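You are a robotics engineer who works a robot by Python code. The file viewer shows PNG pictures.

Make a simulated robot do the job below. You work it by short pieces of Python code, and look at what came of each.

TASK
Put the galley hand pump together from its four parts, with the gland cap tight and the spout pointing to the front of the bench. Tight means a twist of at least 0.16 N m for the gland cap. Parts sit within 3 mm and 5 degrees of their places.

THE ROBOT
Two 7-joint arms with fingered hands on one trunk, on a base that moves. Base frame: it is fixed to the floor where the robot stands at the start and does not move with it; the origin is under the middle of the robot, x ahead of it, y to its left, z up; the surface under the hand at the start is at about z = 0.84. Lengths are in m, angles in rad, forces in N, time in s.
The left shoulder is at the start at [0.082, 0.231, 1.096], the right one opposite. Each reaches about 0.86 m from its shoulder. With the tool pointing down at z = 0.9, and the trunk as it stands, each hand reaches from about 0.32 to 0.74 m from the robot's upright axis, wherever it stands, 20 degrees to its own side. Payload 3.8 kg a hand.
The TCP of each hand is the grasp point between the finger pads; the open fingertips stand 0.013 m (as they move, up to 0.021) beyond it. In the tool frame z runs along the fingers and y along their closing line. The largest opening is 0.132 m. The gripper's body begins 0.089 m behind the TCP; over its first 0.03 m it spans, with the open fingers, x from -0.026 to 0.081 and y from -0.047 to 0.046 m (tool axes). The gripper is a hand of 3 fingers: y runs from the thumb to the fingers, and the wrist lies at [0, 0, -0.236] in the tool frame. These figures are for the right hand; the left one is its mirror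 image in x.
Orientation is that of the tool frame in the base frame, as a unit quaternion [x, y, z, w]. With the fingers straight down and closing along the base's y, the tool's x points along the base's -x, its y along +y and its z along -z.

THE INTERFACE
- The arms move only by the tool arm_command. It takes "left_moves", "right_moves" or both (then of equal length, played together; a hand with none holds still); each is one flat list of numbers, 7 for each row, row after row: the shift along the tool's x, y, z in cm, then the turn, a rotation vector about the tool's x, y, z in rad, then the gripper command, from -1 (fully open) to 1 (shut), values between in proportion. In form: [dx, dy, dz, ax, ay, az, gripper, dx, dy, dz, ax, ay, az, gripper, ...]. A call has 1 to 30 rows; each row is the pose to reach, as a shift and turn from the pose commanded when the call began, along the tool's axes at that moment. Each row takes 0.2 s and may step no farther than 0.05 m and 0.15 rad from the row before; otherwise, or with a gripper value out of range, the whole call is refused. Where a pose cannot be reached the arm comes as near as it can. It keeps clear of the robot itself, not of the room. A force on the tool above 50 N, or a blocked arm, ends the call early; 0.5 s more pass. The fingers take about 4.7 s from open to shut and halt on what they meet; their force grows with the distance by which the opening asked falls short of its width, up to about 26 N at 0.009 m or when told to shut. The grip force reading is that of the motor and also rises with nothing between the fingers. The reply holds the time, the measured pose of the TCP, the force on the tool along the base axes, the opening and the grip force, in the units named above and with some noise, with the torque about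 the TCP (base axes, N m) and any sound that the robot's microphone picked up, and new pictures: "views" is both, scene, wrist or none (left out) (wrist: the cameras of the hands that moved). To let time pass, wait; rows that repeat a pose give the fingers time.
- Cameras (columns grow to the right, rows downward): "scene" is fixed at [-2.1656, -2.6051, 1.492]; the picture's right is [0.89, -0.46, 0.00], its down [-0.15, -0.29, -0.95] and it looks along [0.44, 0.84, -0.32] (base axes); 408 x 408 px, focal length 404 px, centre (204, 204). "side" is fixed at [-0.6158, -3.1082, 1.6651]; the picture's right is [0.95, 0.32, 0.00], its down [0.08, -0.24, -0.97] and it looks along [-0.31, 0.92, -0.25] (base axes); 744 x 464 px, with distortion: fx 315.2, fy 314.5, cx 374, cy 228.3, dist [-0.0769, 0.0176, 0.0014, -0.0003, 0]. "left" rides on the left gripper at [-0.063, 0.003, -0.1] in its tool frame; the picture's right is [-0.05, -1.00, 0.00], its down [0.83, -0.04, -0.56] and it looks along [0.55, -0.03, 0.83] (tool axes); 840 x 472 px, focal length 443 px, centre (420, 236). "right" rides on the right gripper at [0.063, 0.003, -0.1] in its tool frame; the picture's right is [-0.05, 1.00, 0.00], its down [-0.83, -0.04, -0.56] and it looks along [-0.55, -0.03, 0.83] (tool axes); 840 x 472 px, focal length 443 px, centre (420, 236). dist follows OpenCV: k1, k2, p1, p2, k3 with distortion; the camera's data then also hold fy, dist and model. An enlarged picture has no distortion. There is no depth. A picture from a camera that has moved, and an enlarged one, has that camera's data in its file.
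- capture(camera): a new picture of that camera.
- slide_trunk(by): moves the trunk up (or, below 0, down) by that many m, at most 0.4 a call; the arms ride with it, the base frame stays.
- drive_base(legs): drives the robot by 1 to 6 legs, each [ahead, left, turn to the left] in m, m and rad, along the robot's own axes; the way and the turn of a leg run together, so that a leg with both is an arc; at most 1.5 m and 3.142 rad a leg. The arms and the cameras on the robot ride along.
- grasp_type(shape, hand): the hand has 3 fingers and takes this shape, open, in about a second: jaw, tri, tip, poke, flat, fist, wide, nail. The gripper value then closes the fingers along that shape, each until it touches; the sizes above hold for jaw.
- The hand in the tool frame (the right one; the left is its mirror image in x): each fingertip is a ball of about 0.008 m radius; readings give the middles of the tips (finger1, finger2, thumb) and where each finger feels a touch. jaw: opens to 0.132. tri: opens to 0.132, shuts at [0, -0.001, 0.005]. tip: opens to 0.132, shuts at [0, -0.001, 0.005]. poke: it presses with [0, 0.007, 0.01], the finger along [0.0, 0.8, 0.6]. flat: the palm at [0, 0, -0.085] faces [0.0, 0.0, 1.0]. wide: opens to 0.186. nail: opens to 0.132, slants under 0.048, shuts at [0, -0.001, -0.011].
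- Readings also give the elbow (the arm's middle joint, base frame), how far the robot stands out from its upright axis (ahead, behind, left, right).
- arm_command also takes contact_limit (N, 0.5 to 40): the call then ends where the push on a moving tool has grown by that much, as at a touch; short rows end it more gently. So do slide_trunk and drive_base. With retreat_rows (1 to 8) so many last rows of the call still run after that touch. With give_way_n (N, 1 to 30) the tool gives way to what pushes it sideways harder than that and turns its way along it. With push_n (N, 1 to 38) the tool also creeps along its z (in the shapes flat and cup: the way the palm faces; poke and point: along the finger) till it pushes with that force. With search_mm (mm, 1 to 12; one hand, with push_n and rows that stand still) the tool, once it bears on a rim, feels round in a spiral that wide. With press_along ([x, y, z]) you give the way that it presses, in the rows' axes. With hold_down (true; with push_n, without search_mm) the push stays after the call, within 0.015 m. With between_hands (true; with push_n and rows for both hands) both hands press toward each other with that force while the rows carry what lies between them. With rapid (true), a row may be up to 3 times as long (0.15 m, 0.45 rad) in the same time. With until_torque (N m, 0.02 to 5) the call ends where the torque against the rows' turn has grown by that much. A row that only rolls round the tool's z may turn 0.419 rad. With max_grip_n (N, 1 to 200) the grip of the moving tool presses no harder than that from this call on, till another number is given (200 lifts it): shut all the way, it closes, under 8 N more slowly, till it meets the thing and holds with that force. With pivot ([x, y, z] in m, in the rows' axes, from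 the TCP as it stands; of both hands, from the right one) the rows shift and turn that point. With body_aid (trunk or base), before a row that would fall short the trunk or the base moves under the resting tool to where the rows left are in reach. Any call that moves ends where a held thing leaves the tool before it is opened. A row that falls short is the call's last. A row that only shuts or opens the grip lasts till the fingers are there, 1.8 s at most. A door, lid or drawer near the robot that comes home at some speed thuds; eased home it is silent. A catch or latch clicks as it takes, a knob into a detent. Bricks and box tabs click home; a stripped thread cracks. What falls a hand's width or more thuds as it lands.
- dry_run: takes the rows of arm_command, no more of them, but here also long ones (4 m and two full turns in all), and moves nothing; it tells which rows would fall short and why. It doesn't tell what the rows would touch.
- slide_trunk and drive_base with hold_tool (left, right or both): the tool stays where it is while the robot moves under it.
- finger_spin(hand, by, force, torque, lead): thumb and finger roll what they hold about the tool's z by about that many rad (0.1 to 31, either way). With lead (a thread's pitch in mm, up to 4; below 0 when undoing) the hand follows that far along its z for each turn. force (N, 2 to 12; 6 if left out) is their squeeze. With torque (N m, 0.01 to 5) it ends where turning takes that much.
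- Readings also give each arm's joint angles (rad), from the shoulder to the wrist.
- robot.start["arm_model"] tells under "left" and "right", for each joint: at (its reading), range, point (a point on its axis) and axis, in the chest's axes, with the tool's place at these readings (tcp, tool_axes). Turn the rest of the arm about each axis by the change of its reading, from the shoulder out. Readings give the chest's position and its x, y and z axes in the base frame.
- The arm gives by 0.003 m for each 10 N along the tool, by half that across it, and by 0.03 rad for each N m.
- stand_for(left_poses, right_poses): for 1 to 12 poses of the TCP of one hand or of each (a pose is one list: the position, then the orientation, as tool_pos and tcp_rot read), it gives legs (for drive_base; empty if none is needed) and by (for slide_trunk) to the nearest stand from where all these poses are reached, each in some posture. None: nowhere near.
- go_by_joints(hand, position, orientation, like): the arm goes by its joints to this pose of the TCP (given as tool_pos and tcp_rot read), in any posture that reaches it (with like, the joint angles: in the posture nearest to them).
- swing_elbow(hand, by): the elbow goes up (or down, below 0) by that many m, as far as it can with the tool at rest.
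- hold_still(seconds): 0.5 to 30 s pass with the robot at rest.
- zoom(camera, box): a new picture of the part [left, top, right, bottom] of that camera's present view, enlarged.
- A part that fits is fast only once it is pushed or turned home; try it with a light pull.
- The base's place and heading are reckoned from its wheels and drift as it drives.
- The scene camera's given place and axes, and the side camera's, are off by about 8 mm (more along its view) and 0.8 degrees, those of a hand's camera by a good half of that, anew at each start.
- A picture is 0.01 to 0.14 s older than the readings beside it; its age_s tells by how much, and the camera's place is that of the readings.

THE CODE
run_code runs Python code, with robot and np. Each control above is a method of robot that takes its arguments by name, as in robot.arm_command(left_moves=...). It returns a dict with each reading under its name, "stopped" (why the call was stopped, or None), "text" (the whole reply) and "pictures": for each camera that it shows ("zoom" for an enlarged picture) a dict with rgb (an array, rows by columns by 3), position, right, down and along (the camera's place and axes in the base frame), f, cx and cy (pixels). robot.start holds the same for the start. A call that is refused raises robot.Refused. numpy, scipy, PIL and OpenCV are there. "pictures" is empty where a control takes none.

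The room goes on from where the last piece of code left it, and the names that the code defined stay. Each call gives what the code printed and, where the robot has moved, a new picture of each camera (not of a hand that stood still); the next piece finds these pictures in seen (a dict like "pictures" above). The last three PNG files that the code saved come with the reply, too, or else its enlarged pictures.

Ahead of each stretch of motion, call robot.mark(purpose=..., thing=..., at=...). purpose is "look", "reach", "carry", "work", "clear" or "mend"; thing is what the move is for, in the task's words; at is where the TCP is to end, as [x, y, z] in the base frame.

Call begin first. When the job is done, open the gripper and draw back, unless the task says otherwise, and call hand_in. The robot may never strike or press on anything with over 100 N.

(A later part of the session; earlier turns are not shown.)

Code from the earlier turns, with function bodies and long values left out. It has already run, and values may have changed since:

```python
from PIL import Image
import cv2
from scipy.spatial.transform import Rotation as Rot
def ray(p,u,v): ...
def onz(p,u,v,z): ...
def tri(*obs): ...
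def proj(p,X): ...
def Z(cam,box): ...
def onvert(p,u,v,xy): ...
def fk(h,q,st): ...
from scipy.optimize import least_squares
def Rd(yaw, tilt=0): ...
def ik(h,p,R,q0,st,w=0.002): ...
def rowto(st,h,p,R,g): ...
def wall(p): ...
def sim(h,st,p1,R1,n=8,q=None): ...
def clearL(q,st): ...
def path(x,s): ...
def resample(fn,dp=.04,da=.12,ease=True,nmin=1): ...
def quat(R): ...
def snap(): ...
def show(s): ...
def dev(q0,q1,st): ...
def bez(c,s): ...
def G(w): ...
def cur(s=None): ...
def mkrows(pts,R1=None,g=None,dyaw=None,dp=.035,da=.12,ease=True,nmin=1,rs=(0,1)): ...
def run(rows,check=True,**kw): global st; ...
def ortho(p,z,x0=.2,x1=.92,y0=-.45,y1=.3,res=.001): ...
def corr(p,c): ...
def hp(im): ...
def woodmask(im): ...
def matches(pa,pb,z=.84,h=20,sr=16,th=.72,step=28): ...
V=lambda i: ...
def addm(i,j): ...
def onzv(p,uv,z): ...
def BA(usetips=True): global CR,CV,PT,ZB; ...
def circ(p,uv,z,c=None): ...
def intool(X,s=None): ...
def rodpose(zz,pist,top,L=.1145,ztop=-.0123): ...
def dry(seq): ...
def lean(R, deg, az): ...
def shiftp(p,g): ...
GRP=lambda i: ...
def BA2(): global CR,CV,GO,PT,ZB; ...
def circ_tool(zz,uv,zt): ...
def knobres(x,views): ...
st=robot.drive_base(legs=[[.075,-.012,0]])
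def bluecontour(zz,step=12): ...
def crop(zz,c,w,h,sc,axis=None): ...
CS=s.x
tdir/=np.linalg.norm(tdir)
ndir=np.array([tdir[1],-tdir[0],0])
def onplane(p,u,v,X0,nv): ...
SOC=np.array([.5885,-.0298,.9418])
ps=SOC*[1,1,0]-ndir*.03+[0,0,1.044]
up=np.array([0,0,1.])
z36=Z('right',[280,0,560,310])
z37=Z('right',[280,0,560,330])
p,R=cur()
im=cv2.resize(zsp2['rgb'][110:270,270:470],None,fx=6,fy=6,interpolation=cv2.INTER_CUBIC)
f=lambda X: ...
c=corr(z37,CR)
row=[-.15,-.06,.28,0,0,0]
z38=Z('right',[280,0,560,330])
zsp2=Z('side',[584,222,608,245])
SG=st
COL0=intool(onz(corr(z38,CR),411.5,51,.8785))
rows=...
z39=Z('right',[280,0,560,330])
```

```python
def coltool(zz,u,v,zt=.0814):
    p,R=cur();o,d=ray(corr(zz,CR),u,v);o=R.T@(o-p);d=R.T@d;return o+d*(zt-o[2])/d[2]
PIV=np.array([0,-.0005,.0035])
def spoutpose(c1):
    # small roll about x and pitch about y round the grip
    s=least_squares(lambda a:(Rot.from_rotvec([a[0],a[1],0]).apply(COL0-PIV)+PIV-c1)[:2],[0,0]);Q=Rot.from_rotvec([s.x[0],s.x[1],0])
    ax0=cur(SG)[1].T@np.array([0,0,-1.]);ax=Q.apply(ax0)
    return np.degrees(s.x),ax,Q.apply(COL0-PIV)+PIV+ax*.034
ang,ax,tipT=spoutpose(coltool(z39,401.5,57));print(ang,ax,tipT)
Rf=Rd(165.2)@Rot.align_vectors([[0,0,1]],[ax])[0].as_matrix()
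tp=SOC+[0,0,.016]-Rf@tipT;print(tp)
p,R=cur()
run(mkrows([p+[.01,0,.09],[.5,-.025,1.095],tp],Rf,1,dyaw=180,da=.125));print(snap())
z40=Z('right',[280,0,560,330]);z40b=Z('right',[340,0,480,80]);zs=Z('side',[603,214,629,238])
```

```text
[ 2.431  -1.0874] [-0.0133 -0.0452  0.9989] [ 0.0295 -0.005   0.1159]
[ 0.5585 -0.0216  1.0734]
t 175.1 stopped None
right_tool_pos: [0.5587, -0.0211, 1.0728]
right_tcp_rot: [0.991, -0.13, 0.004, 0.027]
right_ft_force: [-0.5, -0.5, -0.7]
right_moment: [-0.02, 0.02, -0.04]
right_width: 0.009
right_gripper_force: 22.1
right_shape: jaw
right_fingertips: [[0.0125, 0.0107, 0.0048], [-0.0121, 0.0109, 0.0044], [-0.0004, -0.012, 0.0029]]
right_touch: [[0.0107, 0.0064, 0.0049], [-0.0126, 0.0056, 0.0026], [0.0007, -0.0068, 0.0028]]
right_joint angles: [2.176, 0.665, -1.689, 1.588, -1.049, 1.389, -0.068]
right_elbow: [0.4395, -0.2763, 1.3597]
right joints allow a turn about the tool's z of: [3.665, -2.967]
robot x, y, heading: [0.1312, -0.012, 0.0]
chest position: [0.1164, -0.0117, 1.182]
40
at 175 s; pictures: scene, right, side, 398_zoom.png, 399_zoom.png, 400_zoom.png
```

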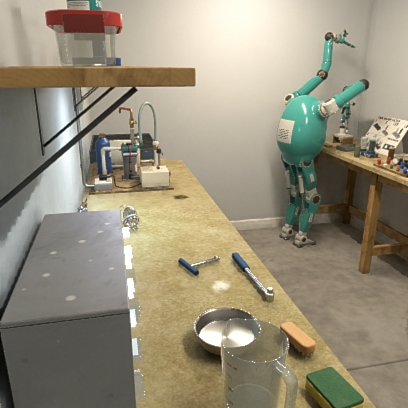

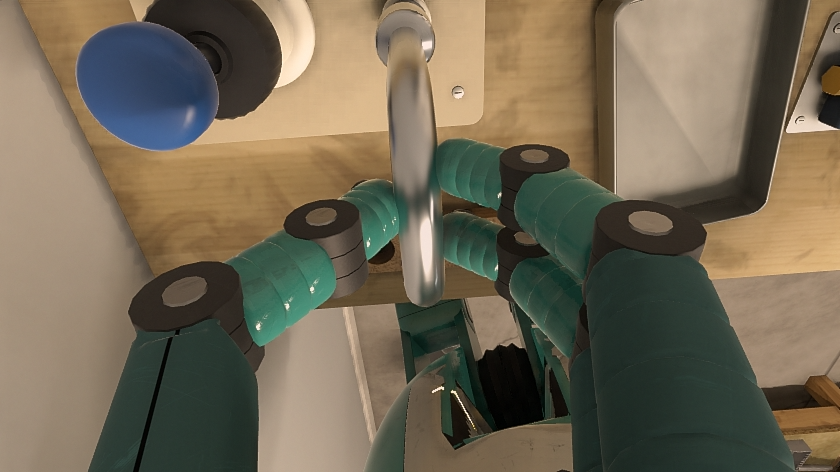

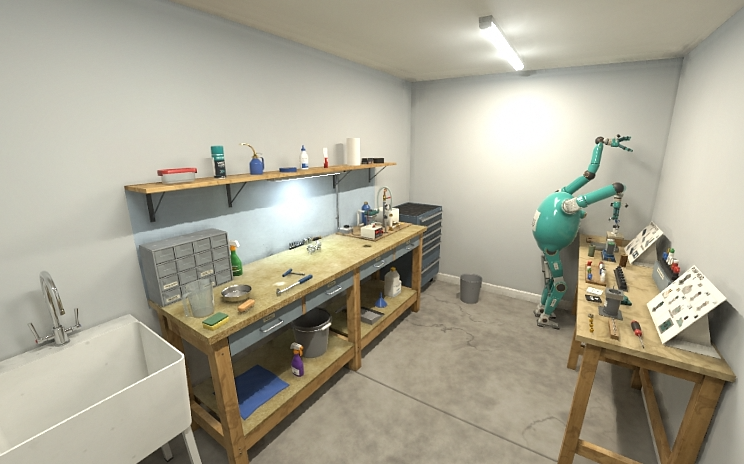

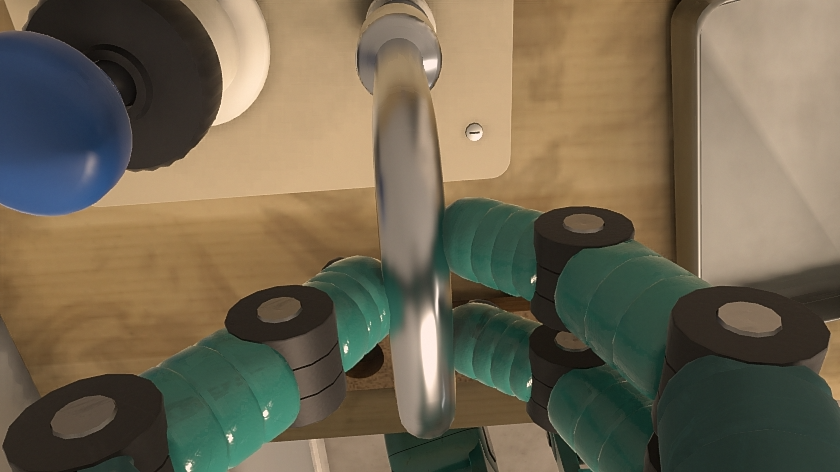

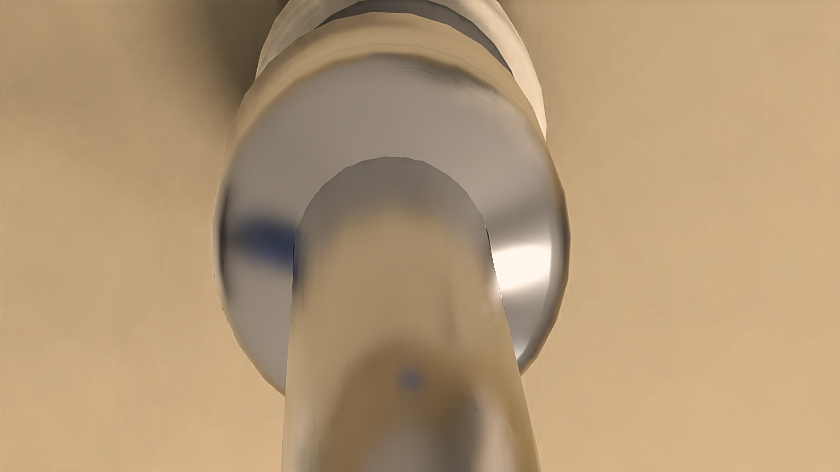

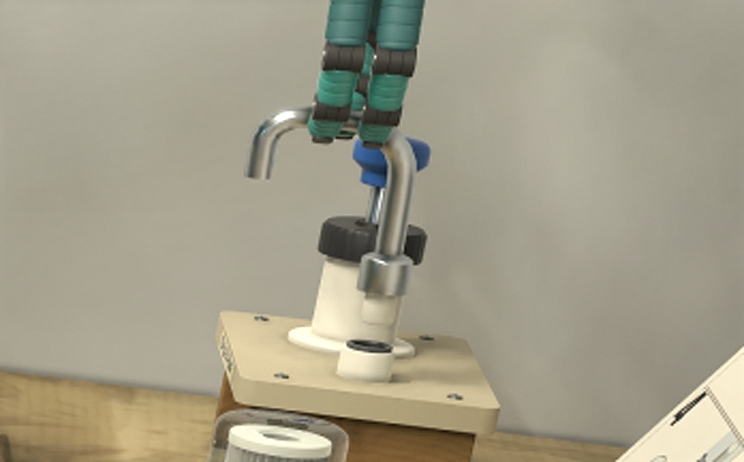

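```python
ang,ax,tipT=spoutpose(coltool(z40,399,56));p,R=cur();print(ang,R@ax,p+R@tipT)
sc=onz(corr(z40,CR),474,132,.9241);print(sc,sc-PT['dscrew1']+PT['socket'])
print(circ(z40b,[(323,22),(360,3),(430,0),(470,20),(500,50),(512,72)],.9418))
def axisplot(zz,c,w,h,sc,axis,z=.942):
    im=zz['rgb'][c[1]-h:c[1]+h,c[0]-w:c[0]+w];im=cv2.resize(im,None,fx=sc,fy=sc,interpolation=cv2.INTER_CUBIC)
    X=onz(zz,*axis,z);a=proj(zz,X+[0,0,.12]);b=proj(zz,X-[0,0,.03])
    f=lambda q:tuple(int(v) for v in ((q-[c[0]-w,c[1]-h])*sc));cv2.line(im,f(a),f(b),(255,0,0),1);return im
zc=Z('scene',[334,128,354,148])
Image.fromarray(zc['rgb']).save('a.png')
Image.fromarray(axisplot(zs,(380,285),60,105,5,(369,345))).save('k.png')
```

```text
[ 3.2432 -1.4802] [-0.0032  0.0079 -1.    ] [ 0.5883 -0.0285  0.957 ]
[ 0.5419 -0.0456  0.9241] [ 0.5873 -0.0297  0.9418]
(array([ 0.587 , -0.0298,  0.0106]), np.float64(0.0001))
at 175 s; pictures: a.png, k.png
```

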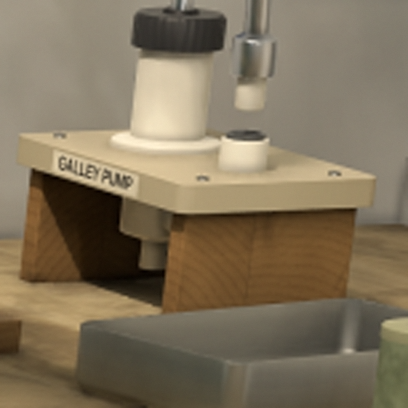

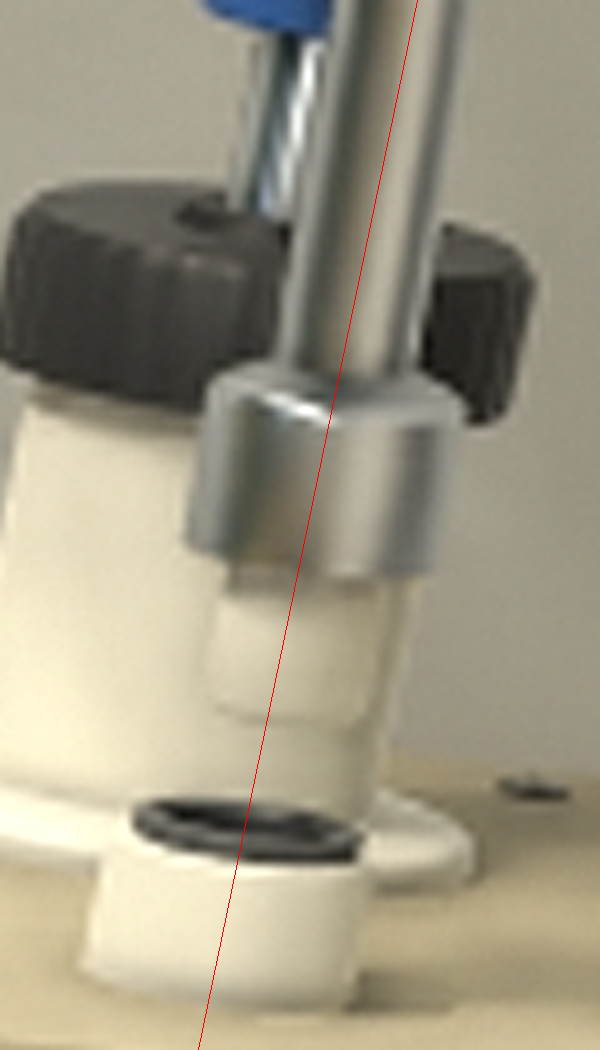

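```python
p,R=cur();tipW=p+R@tipT
R2=lean(lean(R,2.0,-14.8),.4,75.2)
tip2=tipW-.0012*ndir-.0015*tdir-.0115*up
run(mkrows([tip2-R2@tipT],R2,1,dp=.005));print(snap())
z41=Z('right',[280,0,560,330]);z41b=Z('right',[340,0,480,80]);zs=Z('side',[603,214,629,238]);zc=Z('scene',[334,124,354,144])
Image.fromarray(z41b['rgb']).save('a.png')
Image.fromarray(np.hstack([axisplot(zs,(380,285),60,105,5,(369.8,345.6)),axisplot(zc,(250,160),60,105,5,(246.3,217))])).save('k.png')
```

```text
t 176.3 stopped None
right_tool_pos: [0.5617, -0.023, 1.0613]
right_tcp_rot: [0.991, -0.127, -0.017, 0.024]
right_ft_force: [0.3, -0.6, -0.4]
right_moment: [-0.01, 0.05, 0.01]
right_width: 0.009
right_gripper_force: 21.5
right_shape: jaw
right_fingertips: [[0.0125, 0.0107, 0.0048], [-0.0121, 0.0109, 0.0044], [-0.0004, -0.012, 0.0029]]
right_touch: [[0.0106, 0.0062, 0.0046], [-0.0119, 0.0064, 0.0035], [0.0006, -0.0063, 0.0017]]
right_joint angles: [2.14, 0.658, -1.689, 1.56, -1.04, 1.389, -0.101]
right_elbow: [0.4458, -0.2801, 1.3527]
right joints allow a turn about the tool's z of: [3.665, -2.967]
robot x, y, heading: [0.1312, -0.012, 0.0]
chest position: [0.1165, -0.0117, 1.182]
41
at 176 s; pictures: scene, right, side, a.png, k.png
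```

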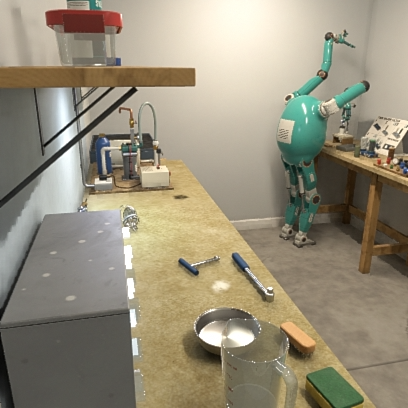

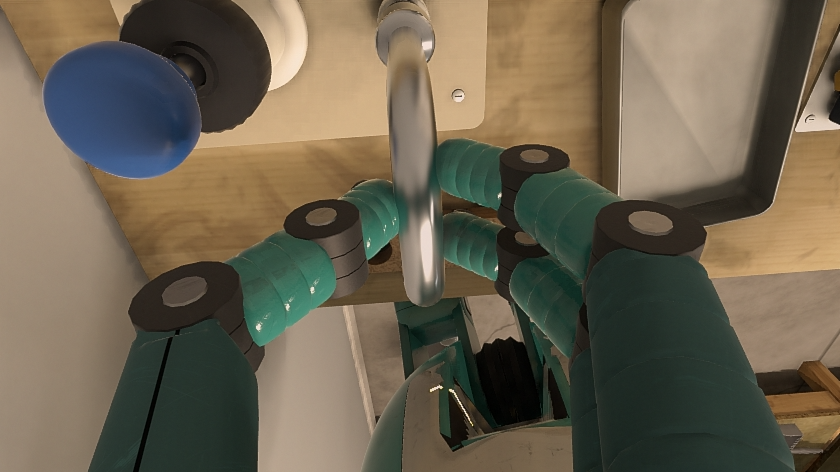

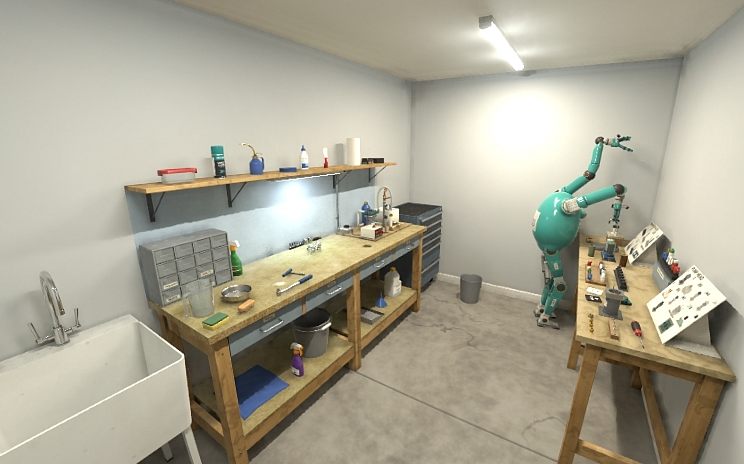

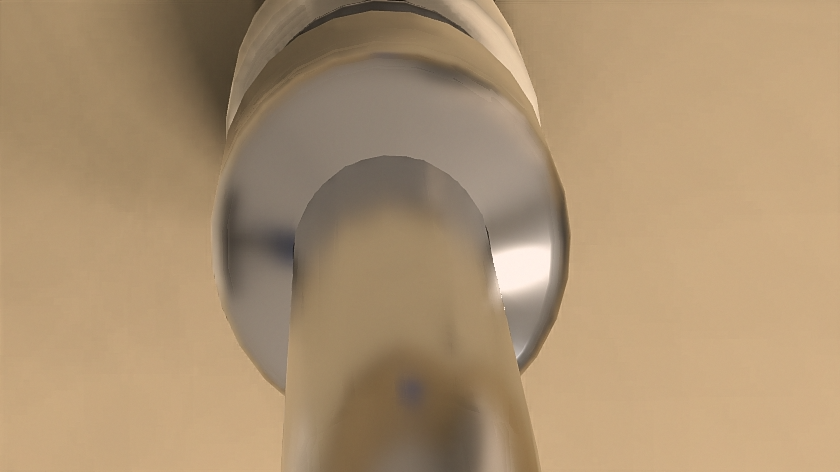

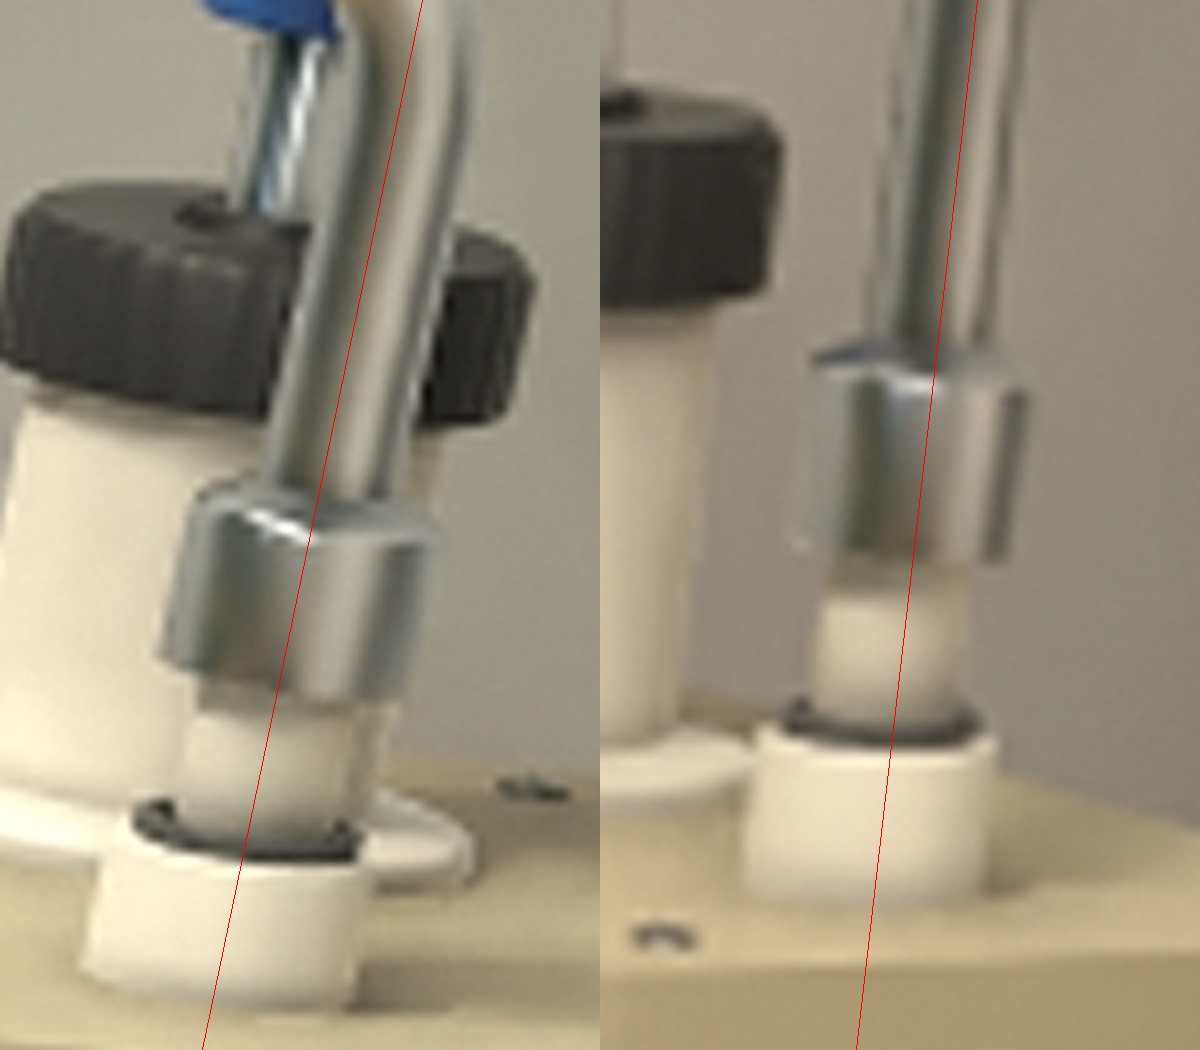

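```python
p,R=cur()
robot.mark(purpose='work',thing='spout',at=list(map(float,p-.017*up)))
rows=[]
for dz in np.arange(.002,.0225,.002): rows+=list(map(float,100*R.T@(-.0005*ndir-dz*up)))+[0,0,0,1]
run(rows,contact_limit=6.0);print(snap())
def look_spout():
    global zs,zc,zh
    zh=Z('right',[280,0,560,330]);zs=Z('side',[603,214,629,238]);zc=Z('scene',[334,124,354,144])
    Image.fromarray(zs['rgb']).save('a.png')
    Image.fromarray(np.hstack([axisplot(zs,(380,285),60,105,5,(369.8,345.6)),axisplot(zc,(250,160),60,105,5,(246.3,199))])).save('k.png')
look_spout()
```

```text
t 179.0 stopped None
right_tool_pos: [0.5607, -0.0229, 1.0411]
right_tcp_rot: [0.991, -0.128, -0.015, 0.025]
right_ft_force: [-1.5, -1.6, 5.1]
right_moment: [-0.04, 0.04, -0.04]
right_width: 0.0092
right_gripper_force: 22.1
right_shape: jaw
right_fingertips: [[0.0124, 0.0117, 0.0047], [-0.0121, 0.0109, 0.0044], [-0.0004, -0.012, 0.0029]]
right_touch: [[0.0115, 0.0055, 0.0045], [-0.0122, 0.0058, 0.0029], [-0.0003, -0.0061, 0.003]]
right_joint angles: [2.114, 0.649, -1.702, 1.58, -1.066, 1.356, -0.084]
right_elbow: [0.4474, -0.2815, 1.3391]
right joints allow a turn about the tool's z of: [3.665, -2.967]
robot x, y, heading: [0.1312, -0.0121, 0.0]
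chest position: [0.116, -0.0121, 1.182]
heard: snap
42
at 179 s; pictures: scene, right, side, a.png, k.png
```

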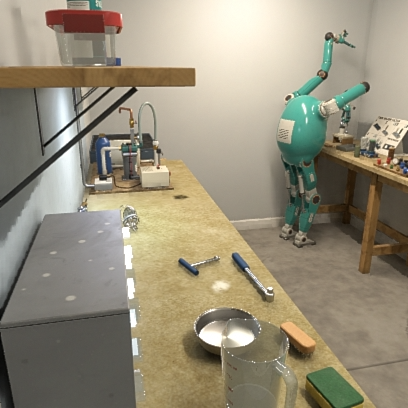

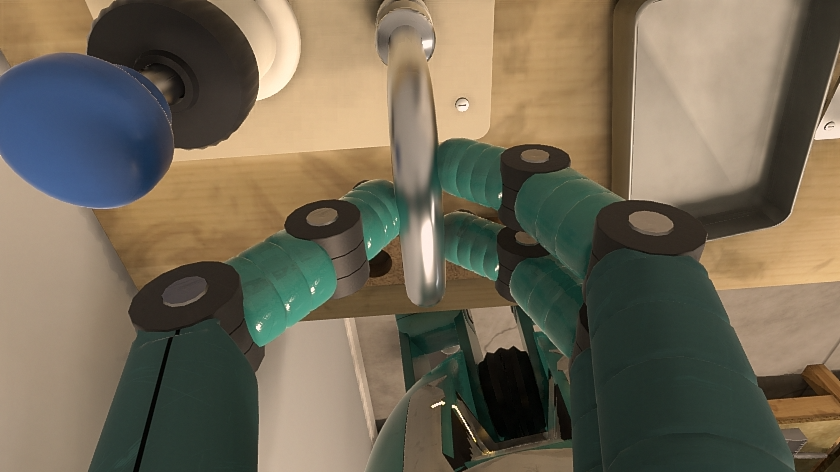

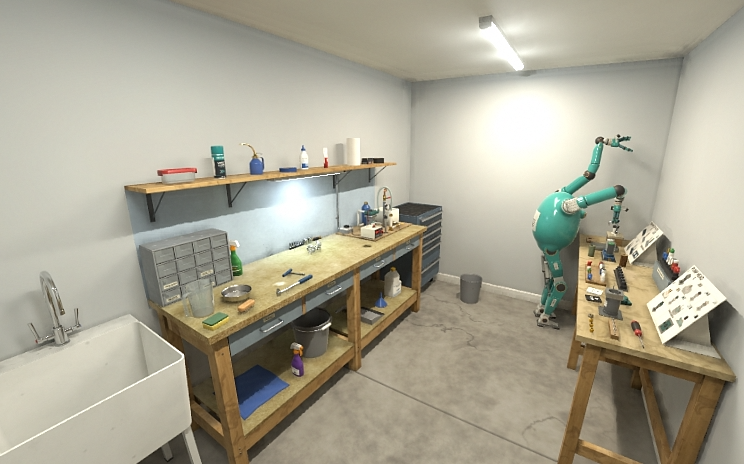

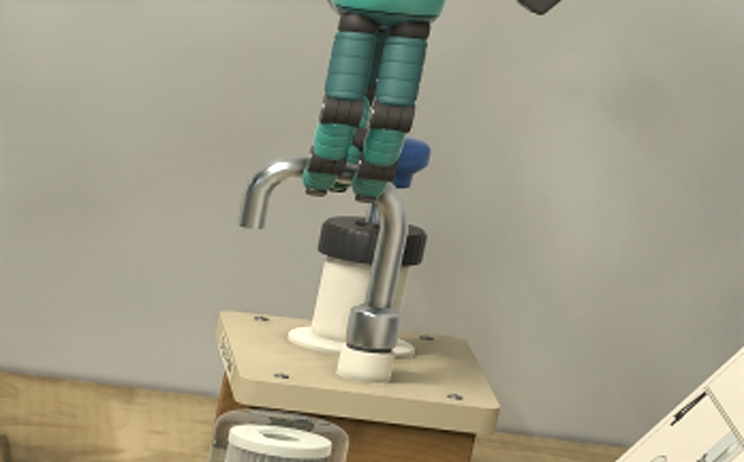

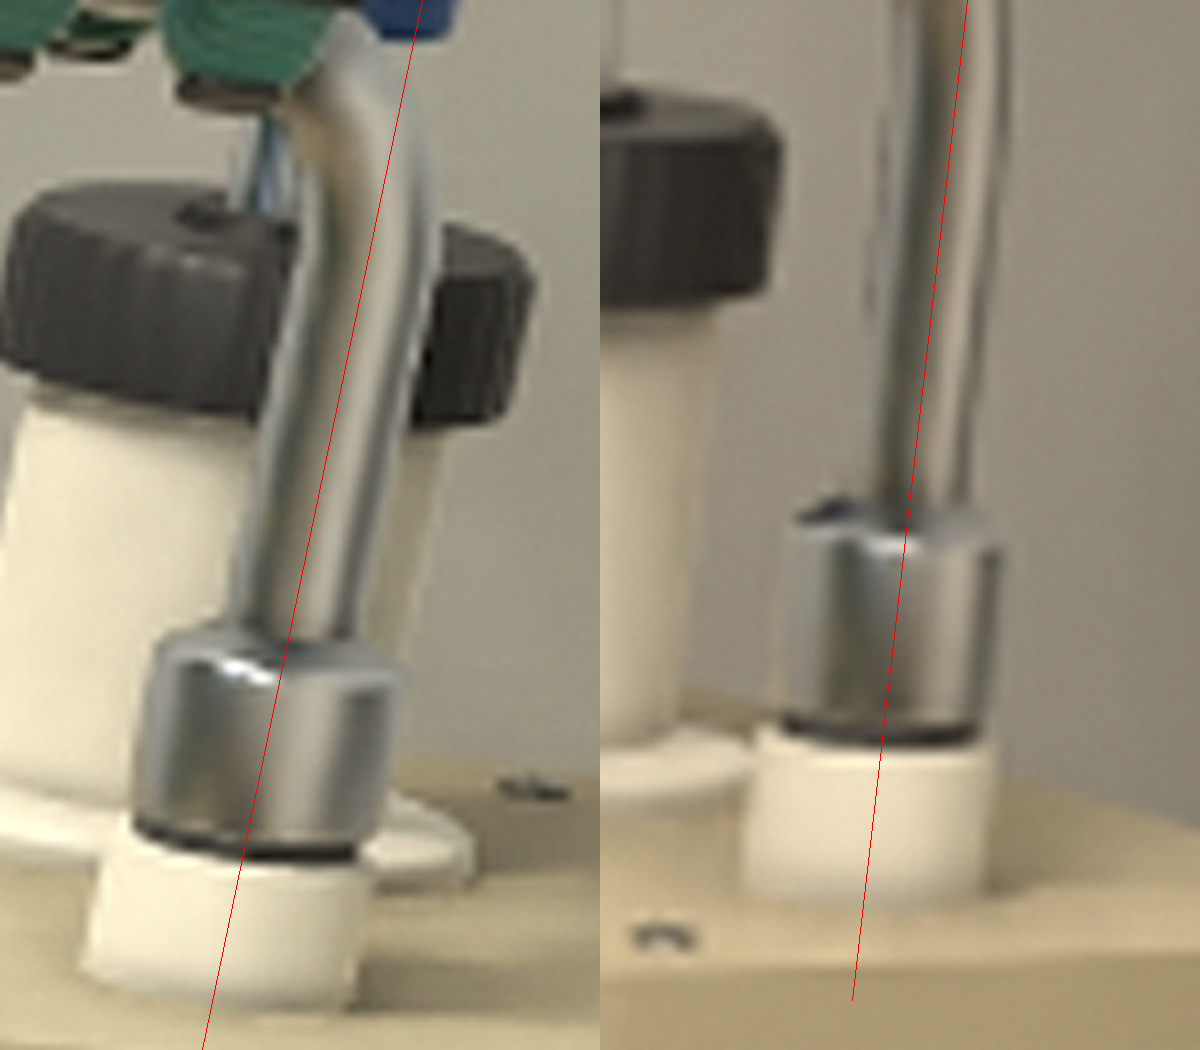

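```python
p,R=cur();rows=[]
for dz in np.arange(.001,.0085,.001): rows+=list(map(float,100*R.T@(dz*up)))+[0,0,0,1]
run(rows,check=False,contact_limit=8.5);look_spout()
```

```text
t 181.3 stopped stopped in row 8 (right hand): the force on the tool changed by as much as was asked; the commanded pose now lies on the row's line, as far along as the tool got
right_tool_pos: [0.5601, -0.0219, 1.0429]
right_tcp_rot: [0.991, -0.128, -0.015, 0.025]
right_ft_force: [-1.8, -0.1, -3.1]
right_moment: [-0.01, 0.04, 0.02]
right_width: 0.0086
right_gripper_force: 21.8
right_shape: jaw
right_fingertips: [[0.0124, 0.0117, 0.0047], [-0.0121, 0.0109, 0.0044], [-0.0004, -0.012, 0.0029]]
right_touch: [[0.0111, 0.0061, 0.0046], [-0.0125, 0.006, 0.0031], [-0.0002, -0.0061, 0.002]]
right_joint angles: [2.114, 0.651, -1.7, 1.581, -1.066, 1.358, -0.082]
right_elbow: [0.4512, -0.2796, 1.3441]
right joints allow a turn about the tool's z of: [3.665, -2.967]
robot x, y, heading: [0.1312, -0.012, 0.0]
chest position: [0.1164, -0.0118, 1.1821]
stopped in row 8 (right hand): the force on the tool changed by as much as was asked; the commanded pose now lies on the row's line, as far along as the tool got
at 181 s; pictures: scene, side, a.png, k.png
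```

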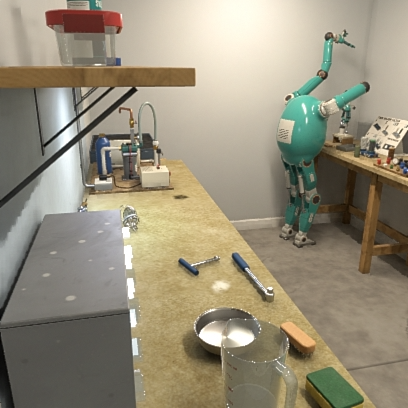

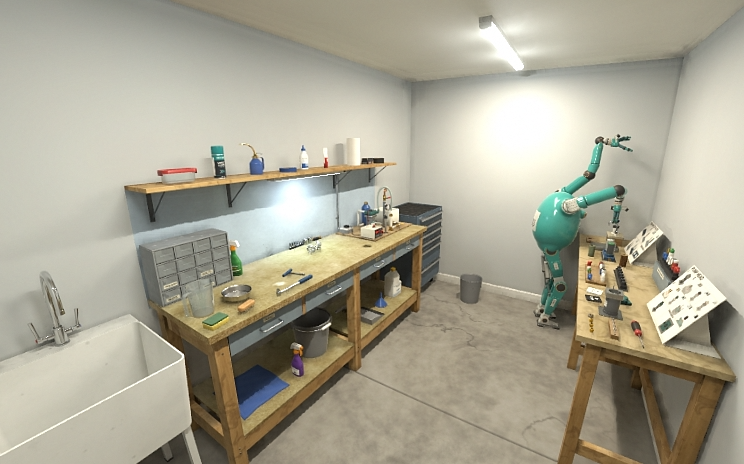

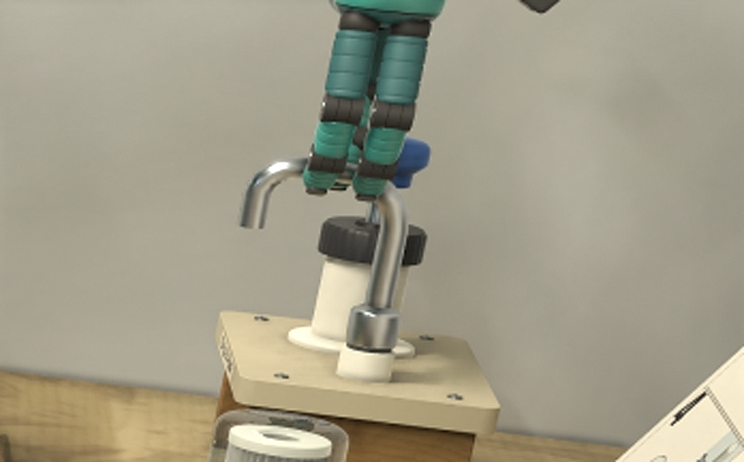

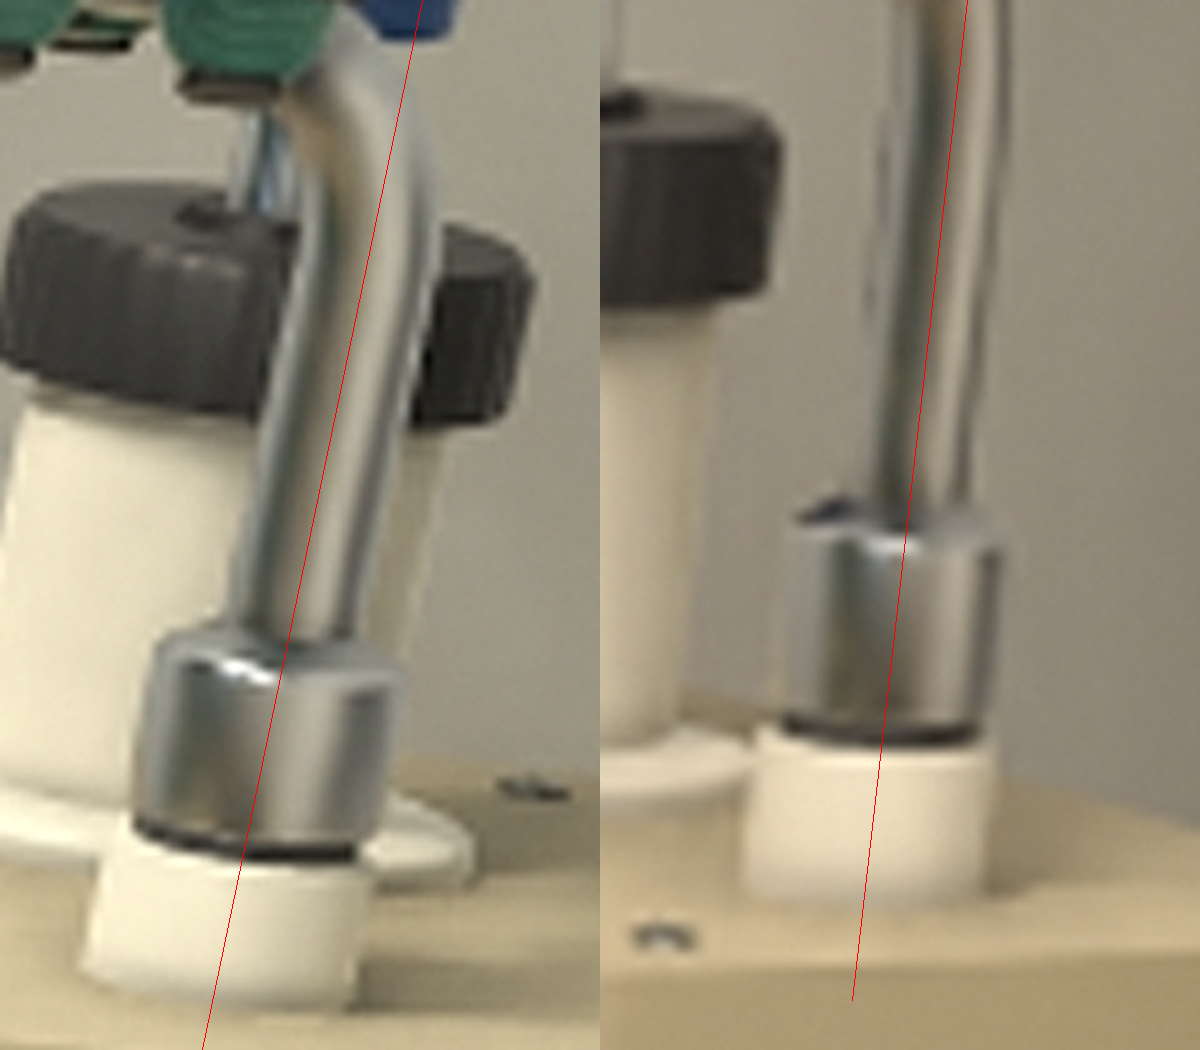

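```python
p,R=cur();gs=G(.036)
robot.mark(purpose='clear',thing='spout',at=[.55,-.04,1.15])
rows=list(map(float,100*R.T@(-.002*up)))+[0,0,0,1]+list(map(float,100*R.T@(-.002*up)))+[0,0,0,gs]
for dz in (.006,.018,.034,.048): rows+=list(map(float,100*R.T@(dz*up)))+[0,0,0,gs]
run(rows,check=False);print(snap())
look_spout();Image.fromarray(zh['rgb']).save('b.png')
```

```text
t 183.6 stopped None
right_tool_pos: [0.5623, -0.0212, 1.091]
right_tcp_rot: [0.991, -0.128, -0.015, 0.025]
right_ft_force: [0.1, -0.5, -0.4]
right_moment: [0.0, 0.04, 0.01]
right_width: 0.0366
right_gripper_force: 0.0
right_shape: jaw
right_fingertips: [[0.0125, 0.0253, 0.0056], [-0.0124, 0.0265, 0.0053], [-0.0005, -0.0263, 0.0033]]
right_joint angles: [2.169, 0.667, -1.651, 1.522, -1.012, 1.457, -0.117]
right_elbow: [0.4416, -0.2779, 1.3612]
right joints allow a turn about the tool's z of: [3.665, -2.967]
robot x, y, heading: [0.1312, -0.012, 0.0]
chest position: [0.1164, -0.0117, 1.182]
43
at 184 s; pictures: scene, right, side, a.png, k.png, b.png
```

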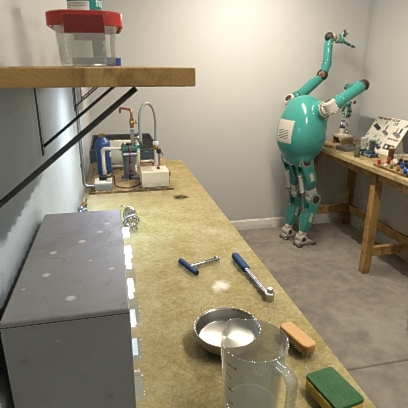

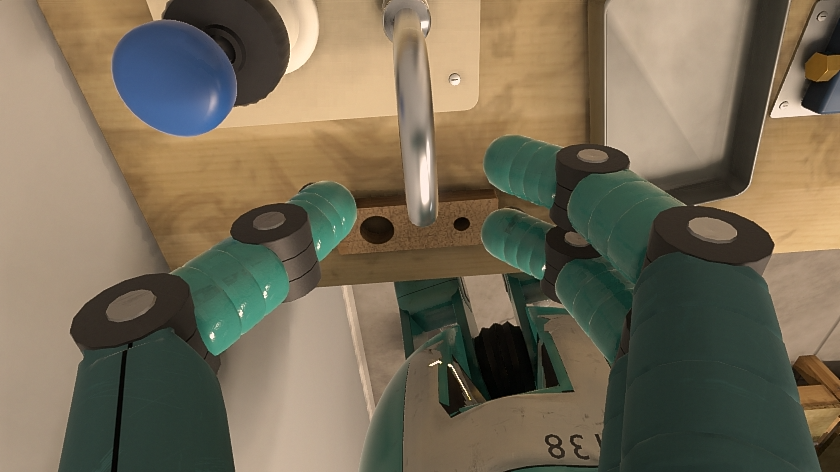

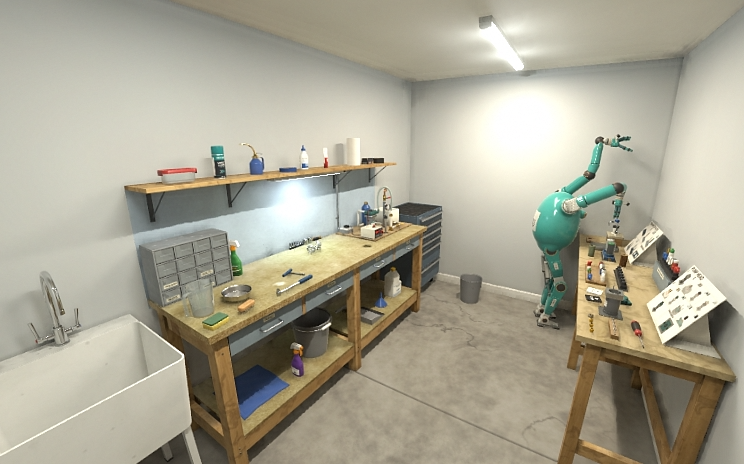

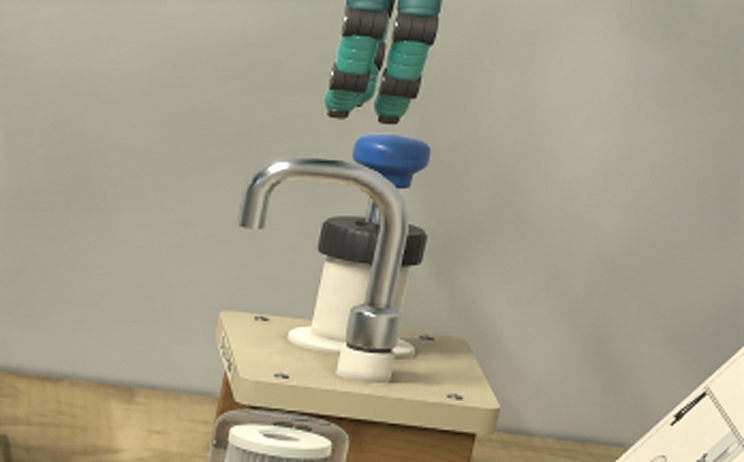

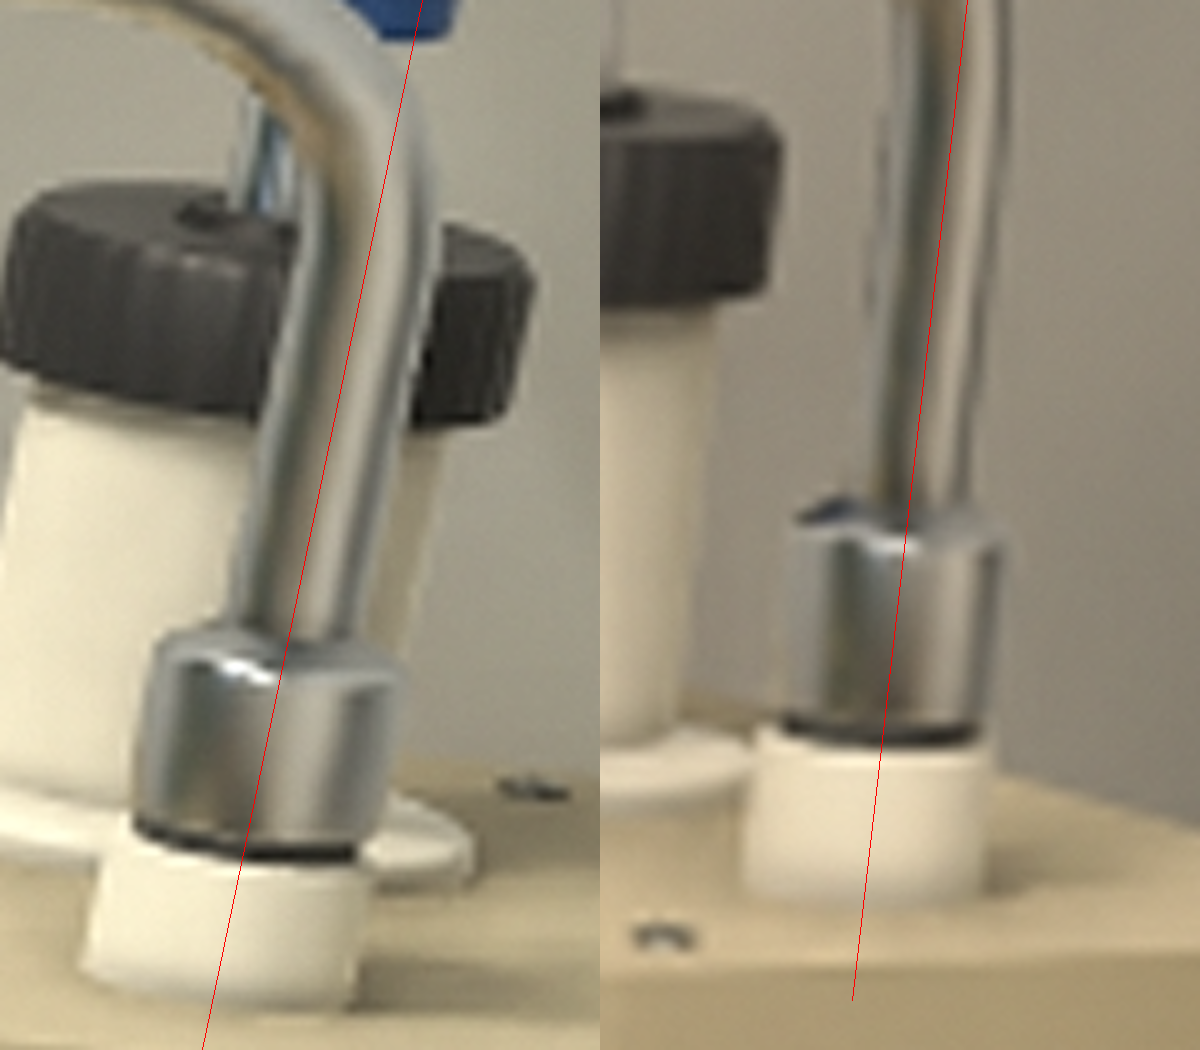

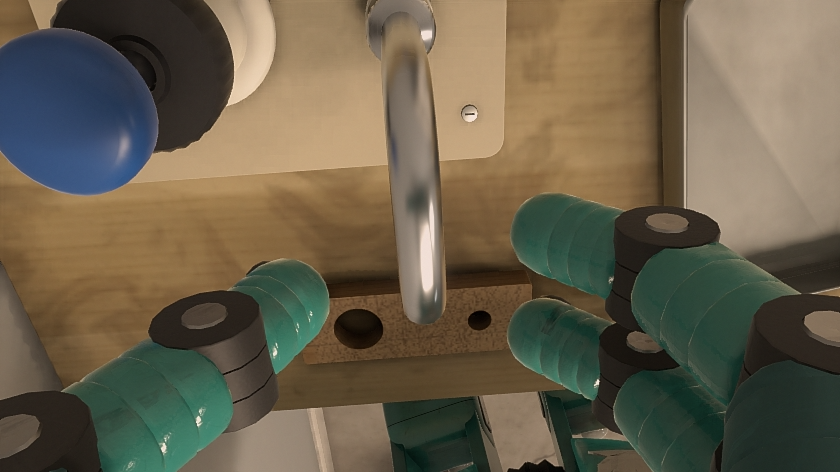

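```python
c=corr(zh,CR);a=onz(c,411.5,130,1.039);b=onz(c,421,270,1.039);d=b-a
c2=corr(V(43),CR);e=onz(c2,320,286,.841)-onz(c2,835,250,.841)
print('spout az',np.degrees(np.arctan2(d[1],d[0])),'front normal az',np.degrees(np.arctan2(e[1],e[0]))+90)
p,R=cur()
robot.mark(purpose='clear',thing='spout',at=[.51,-.13,1.16])
run(mkrows([p+[0,-.02,.06],[.51,-.13,1.16]],Rd(165),-1,dp=.02))
z=Z('side',[570,200,660,285]);z=Z('scene',[315,115,385,175])
```

```text
spout az 165.42160249854388 front normal az 164.78232501936134
t 185.8 stopped None
right_tool_pos: [0.5071, -0.133, 1.1602]
right_tcp_rot: [0.992, -0.128, 0.0, 0.001]
right_ft_force: [-0.2, -1.1, -0.2]
right_moment: [0.03, 0.01, -0.04]
right_width: 0.1314
right_gripper_force: 0.1
right_shape: jaw
right_fingertips: [[0.0119, 0.0737, 0.0045], [-0.0121, 0.0741, 0.0055], [-0.0003, -0.075, 0.0035]]
right_joint angles: [2.26, 1.096, -1.595, 1.876, -0.96, 1.531, -0.129]
right_elbow: [0.3743, -0.398, 1.3931]
right joints allow a turn about the tool's z of: [3.665, -2.967]
robot x, y, heading: [0.1312, -0.012, 0.0]
chest position: [0.1163, -0.0118, 1.1822]
at 186 s; pictures: scene, right, side, 431_zoom.png, 432_zoom.png
```

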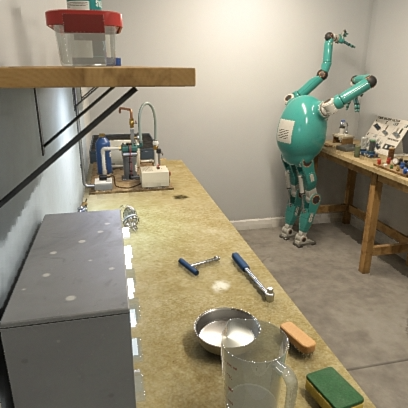

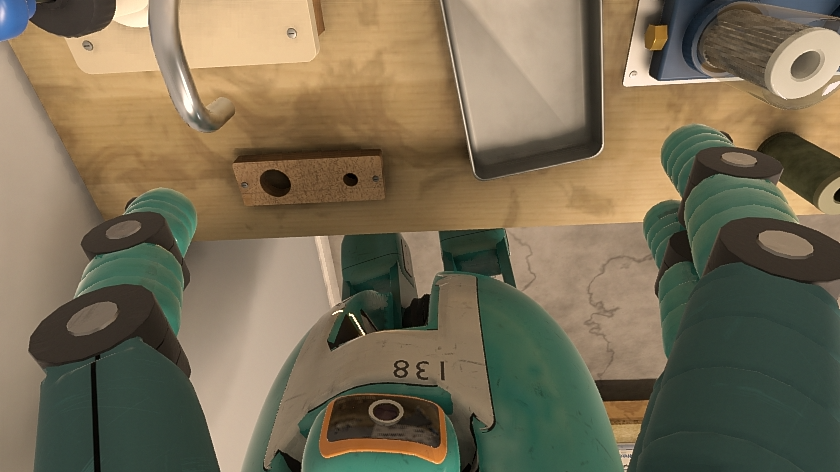

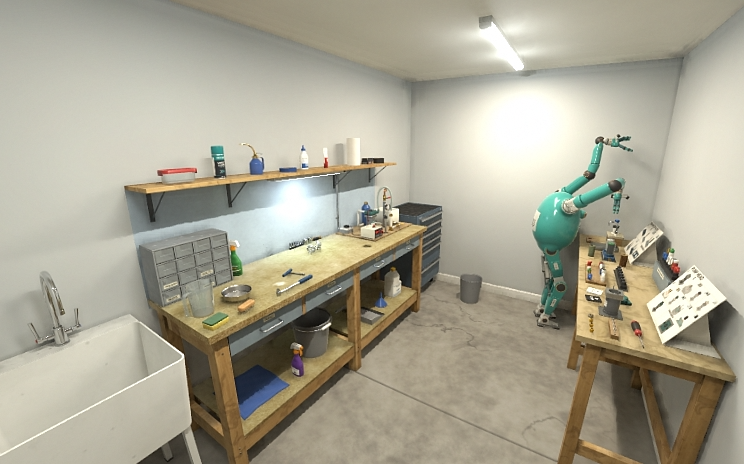

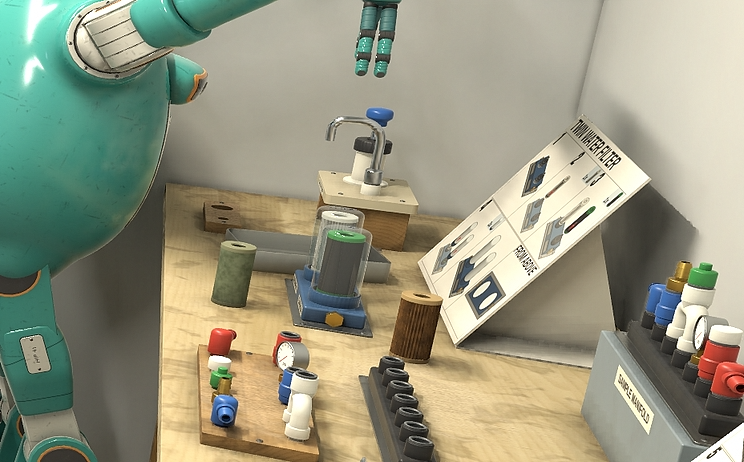

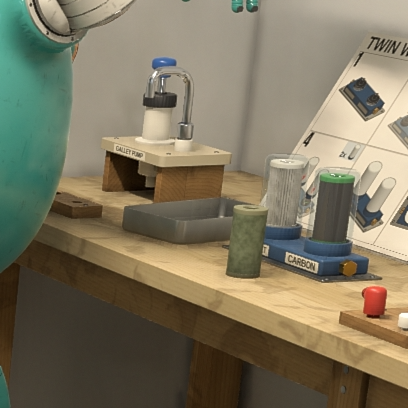

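Request:
hand_in()

```text
Handed in.
```

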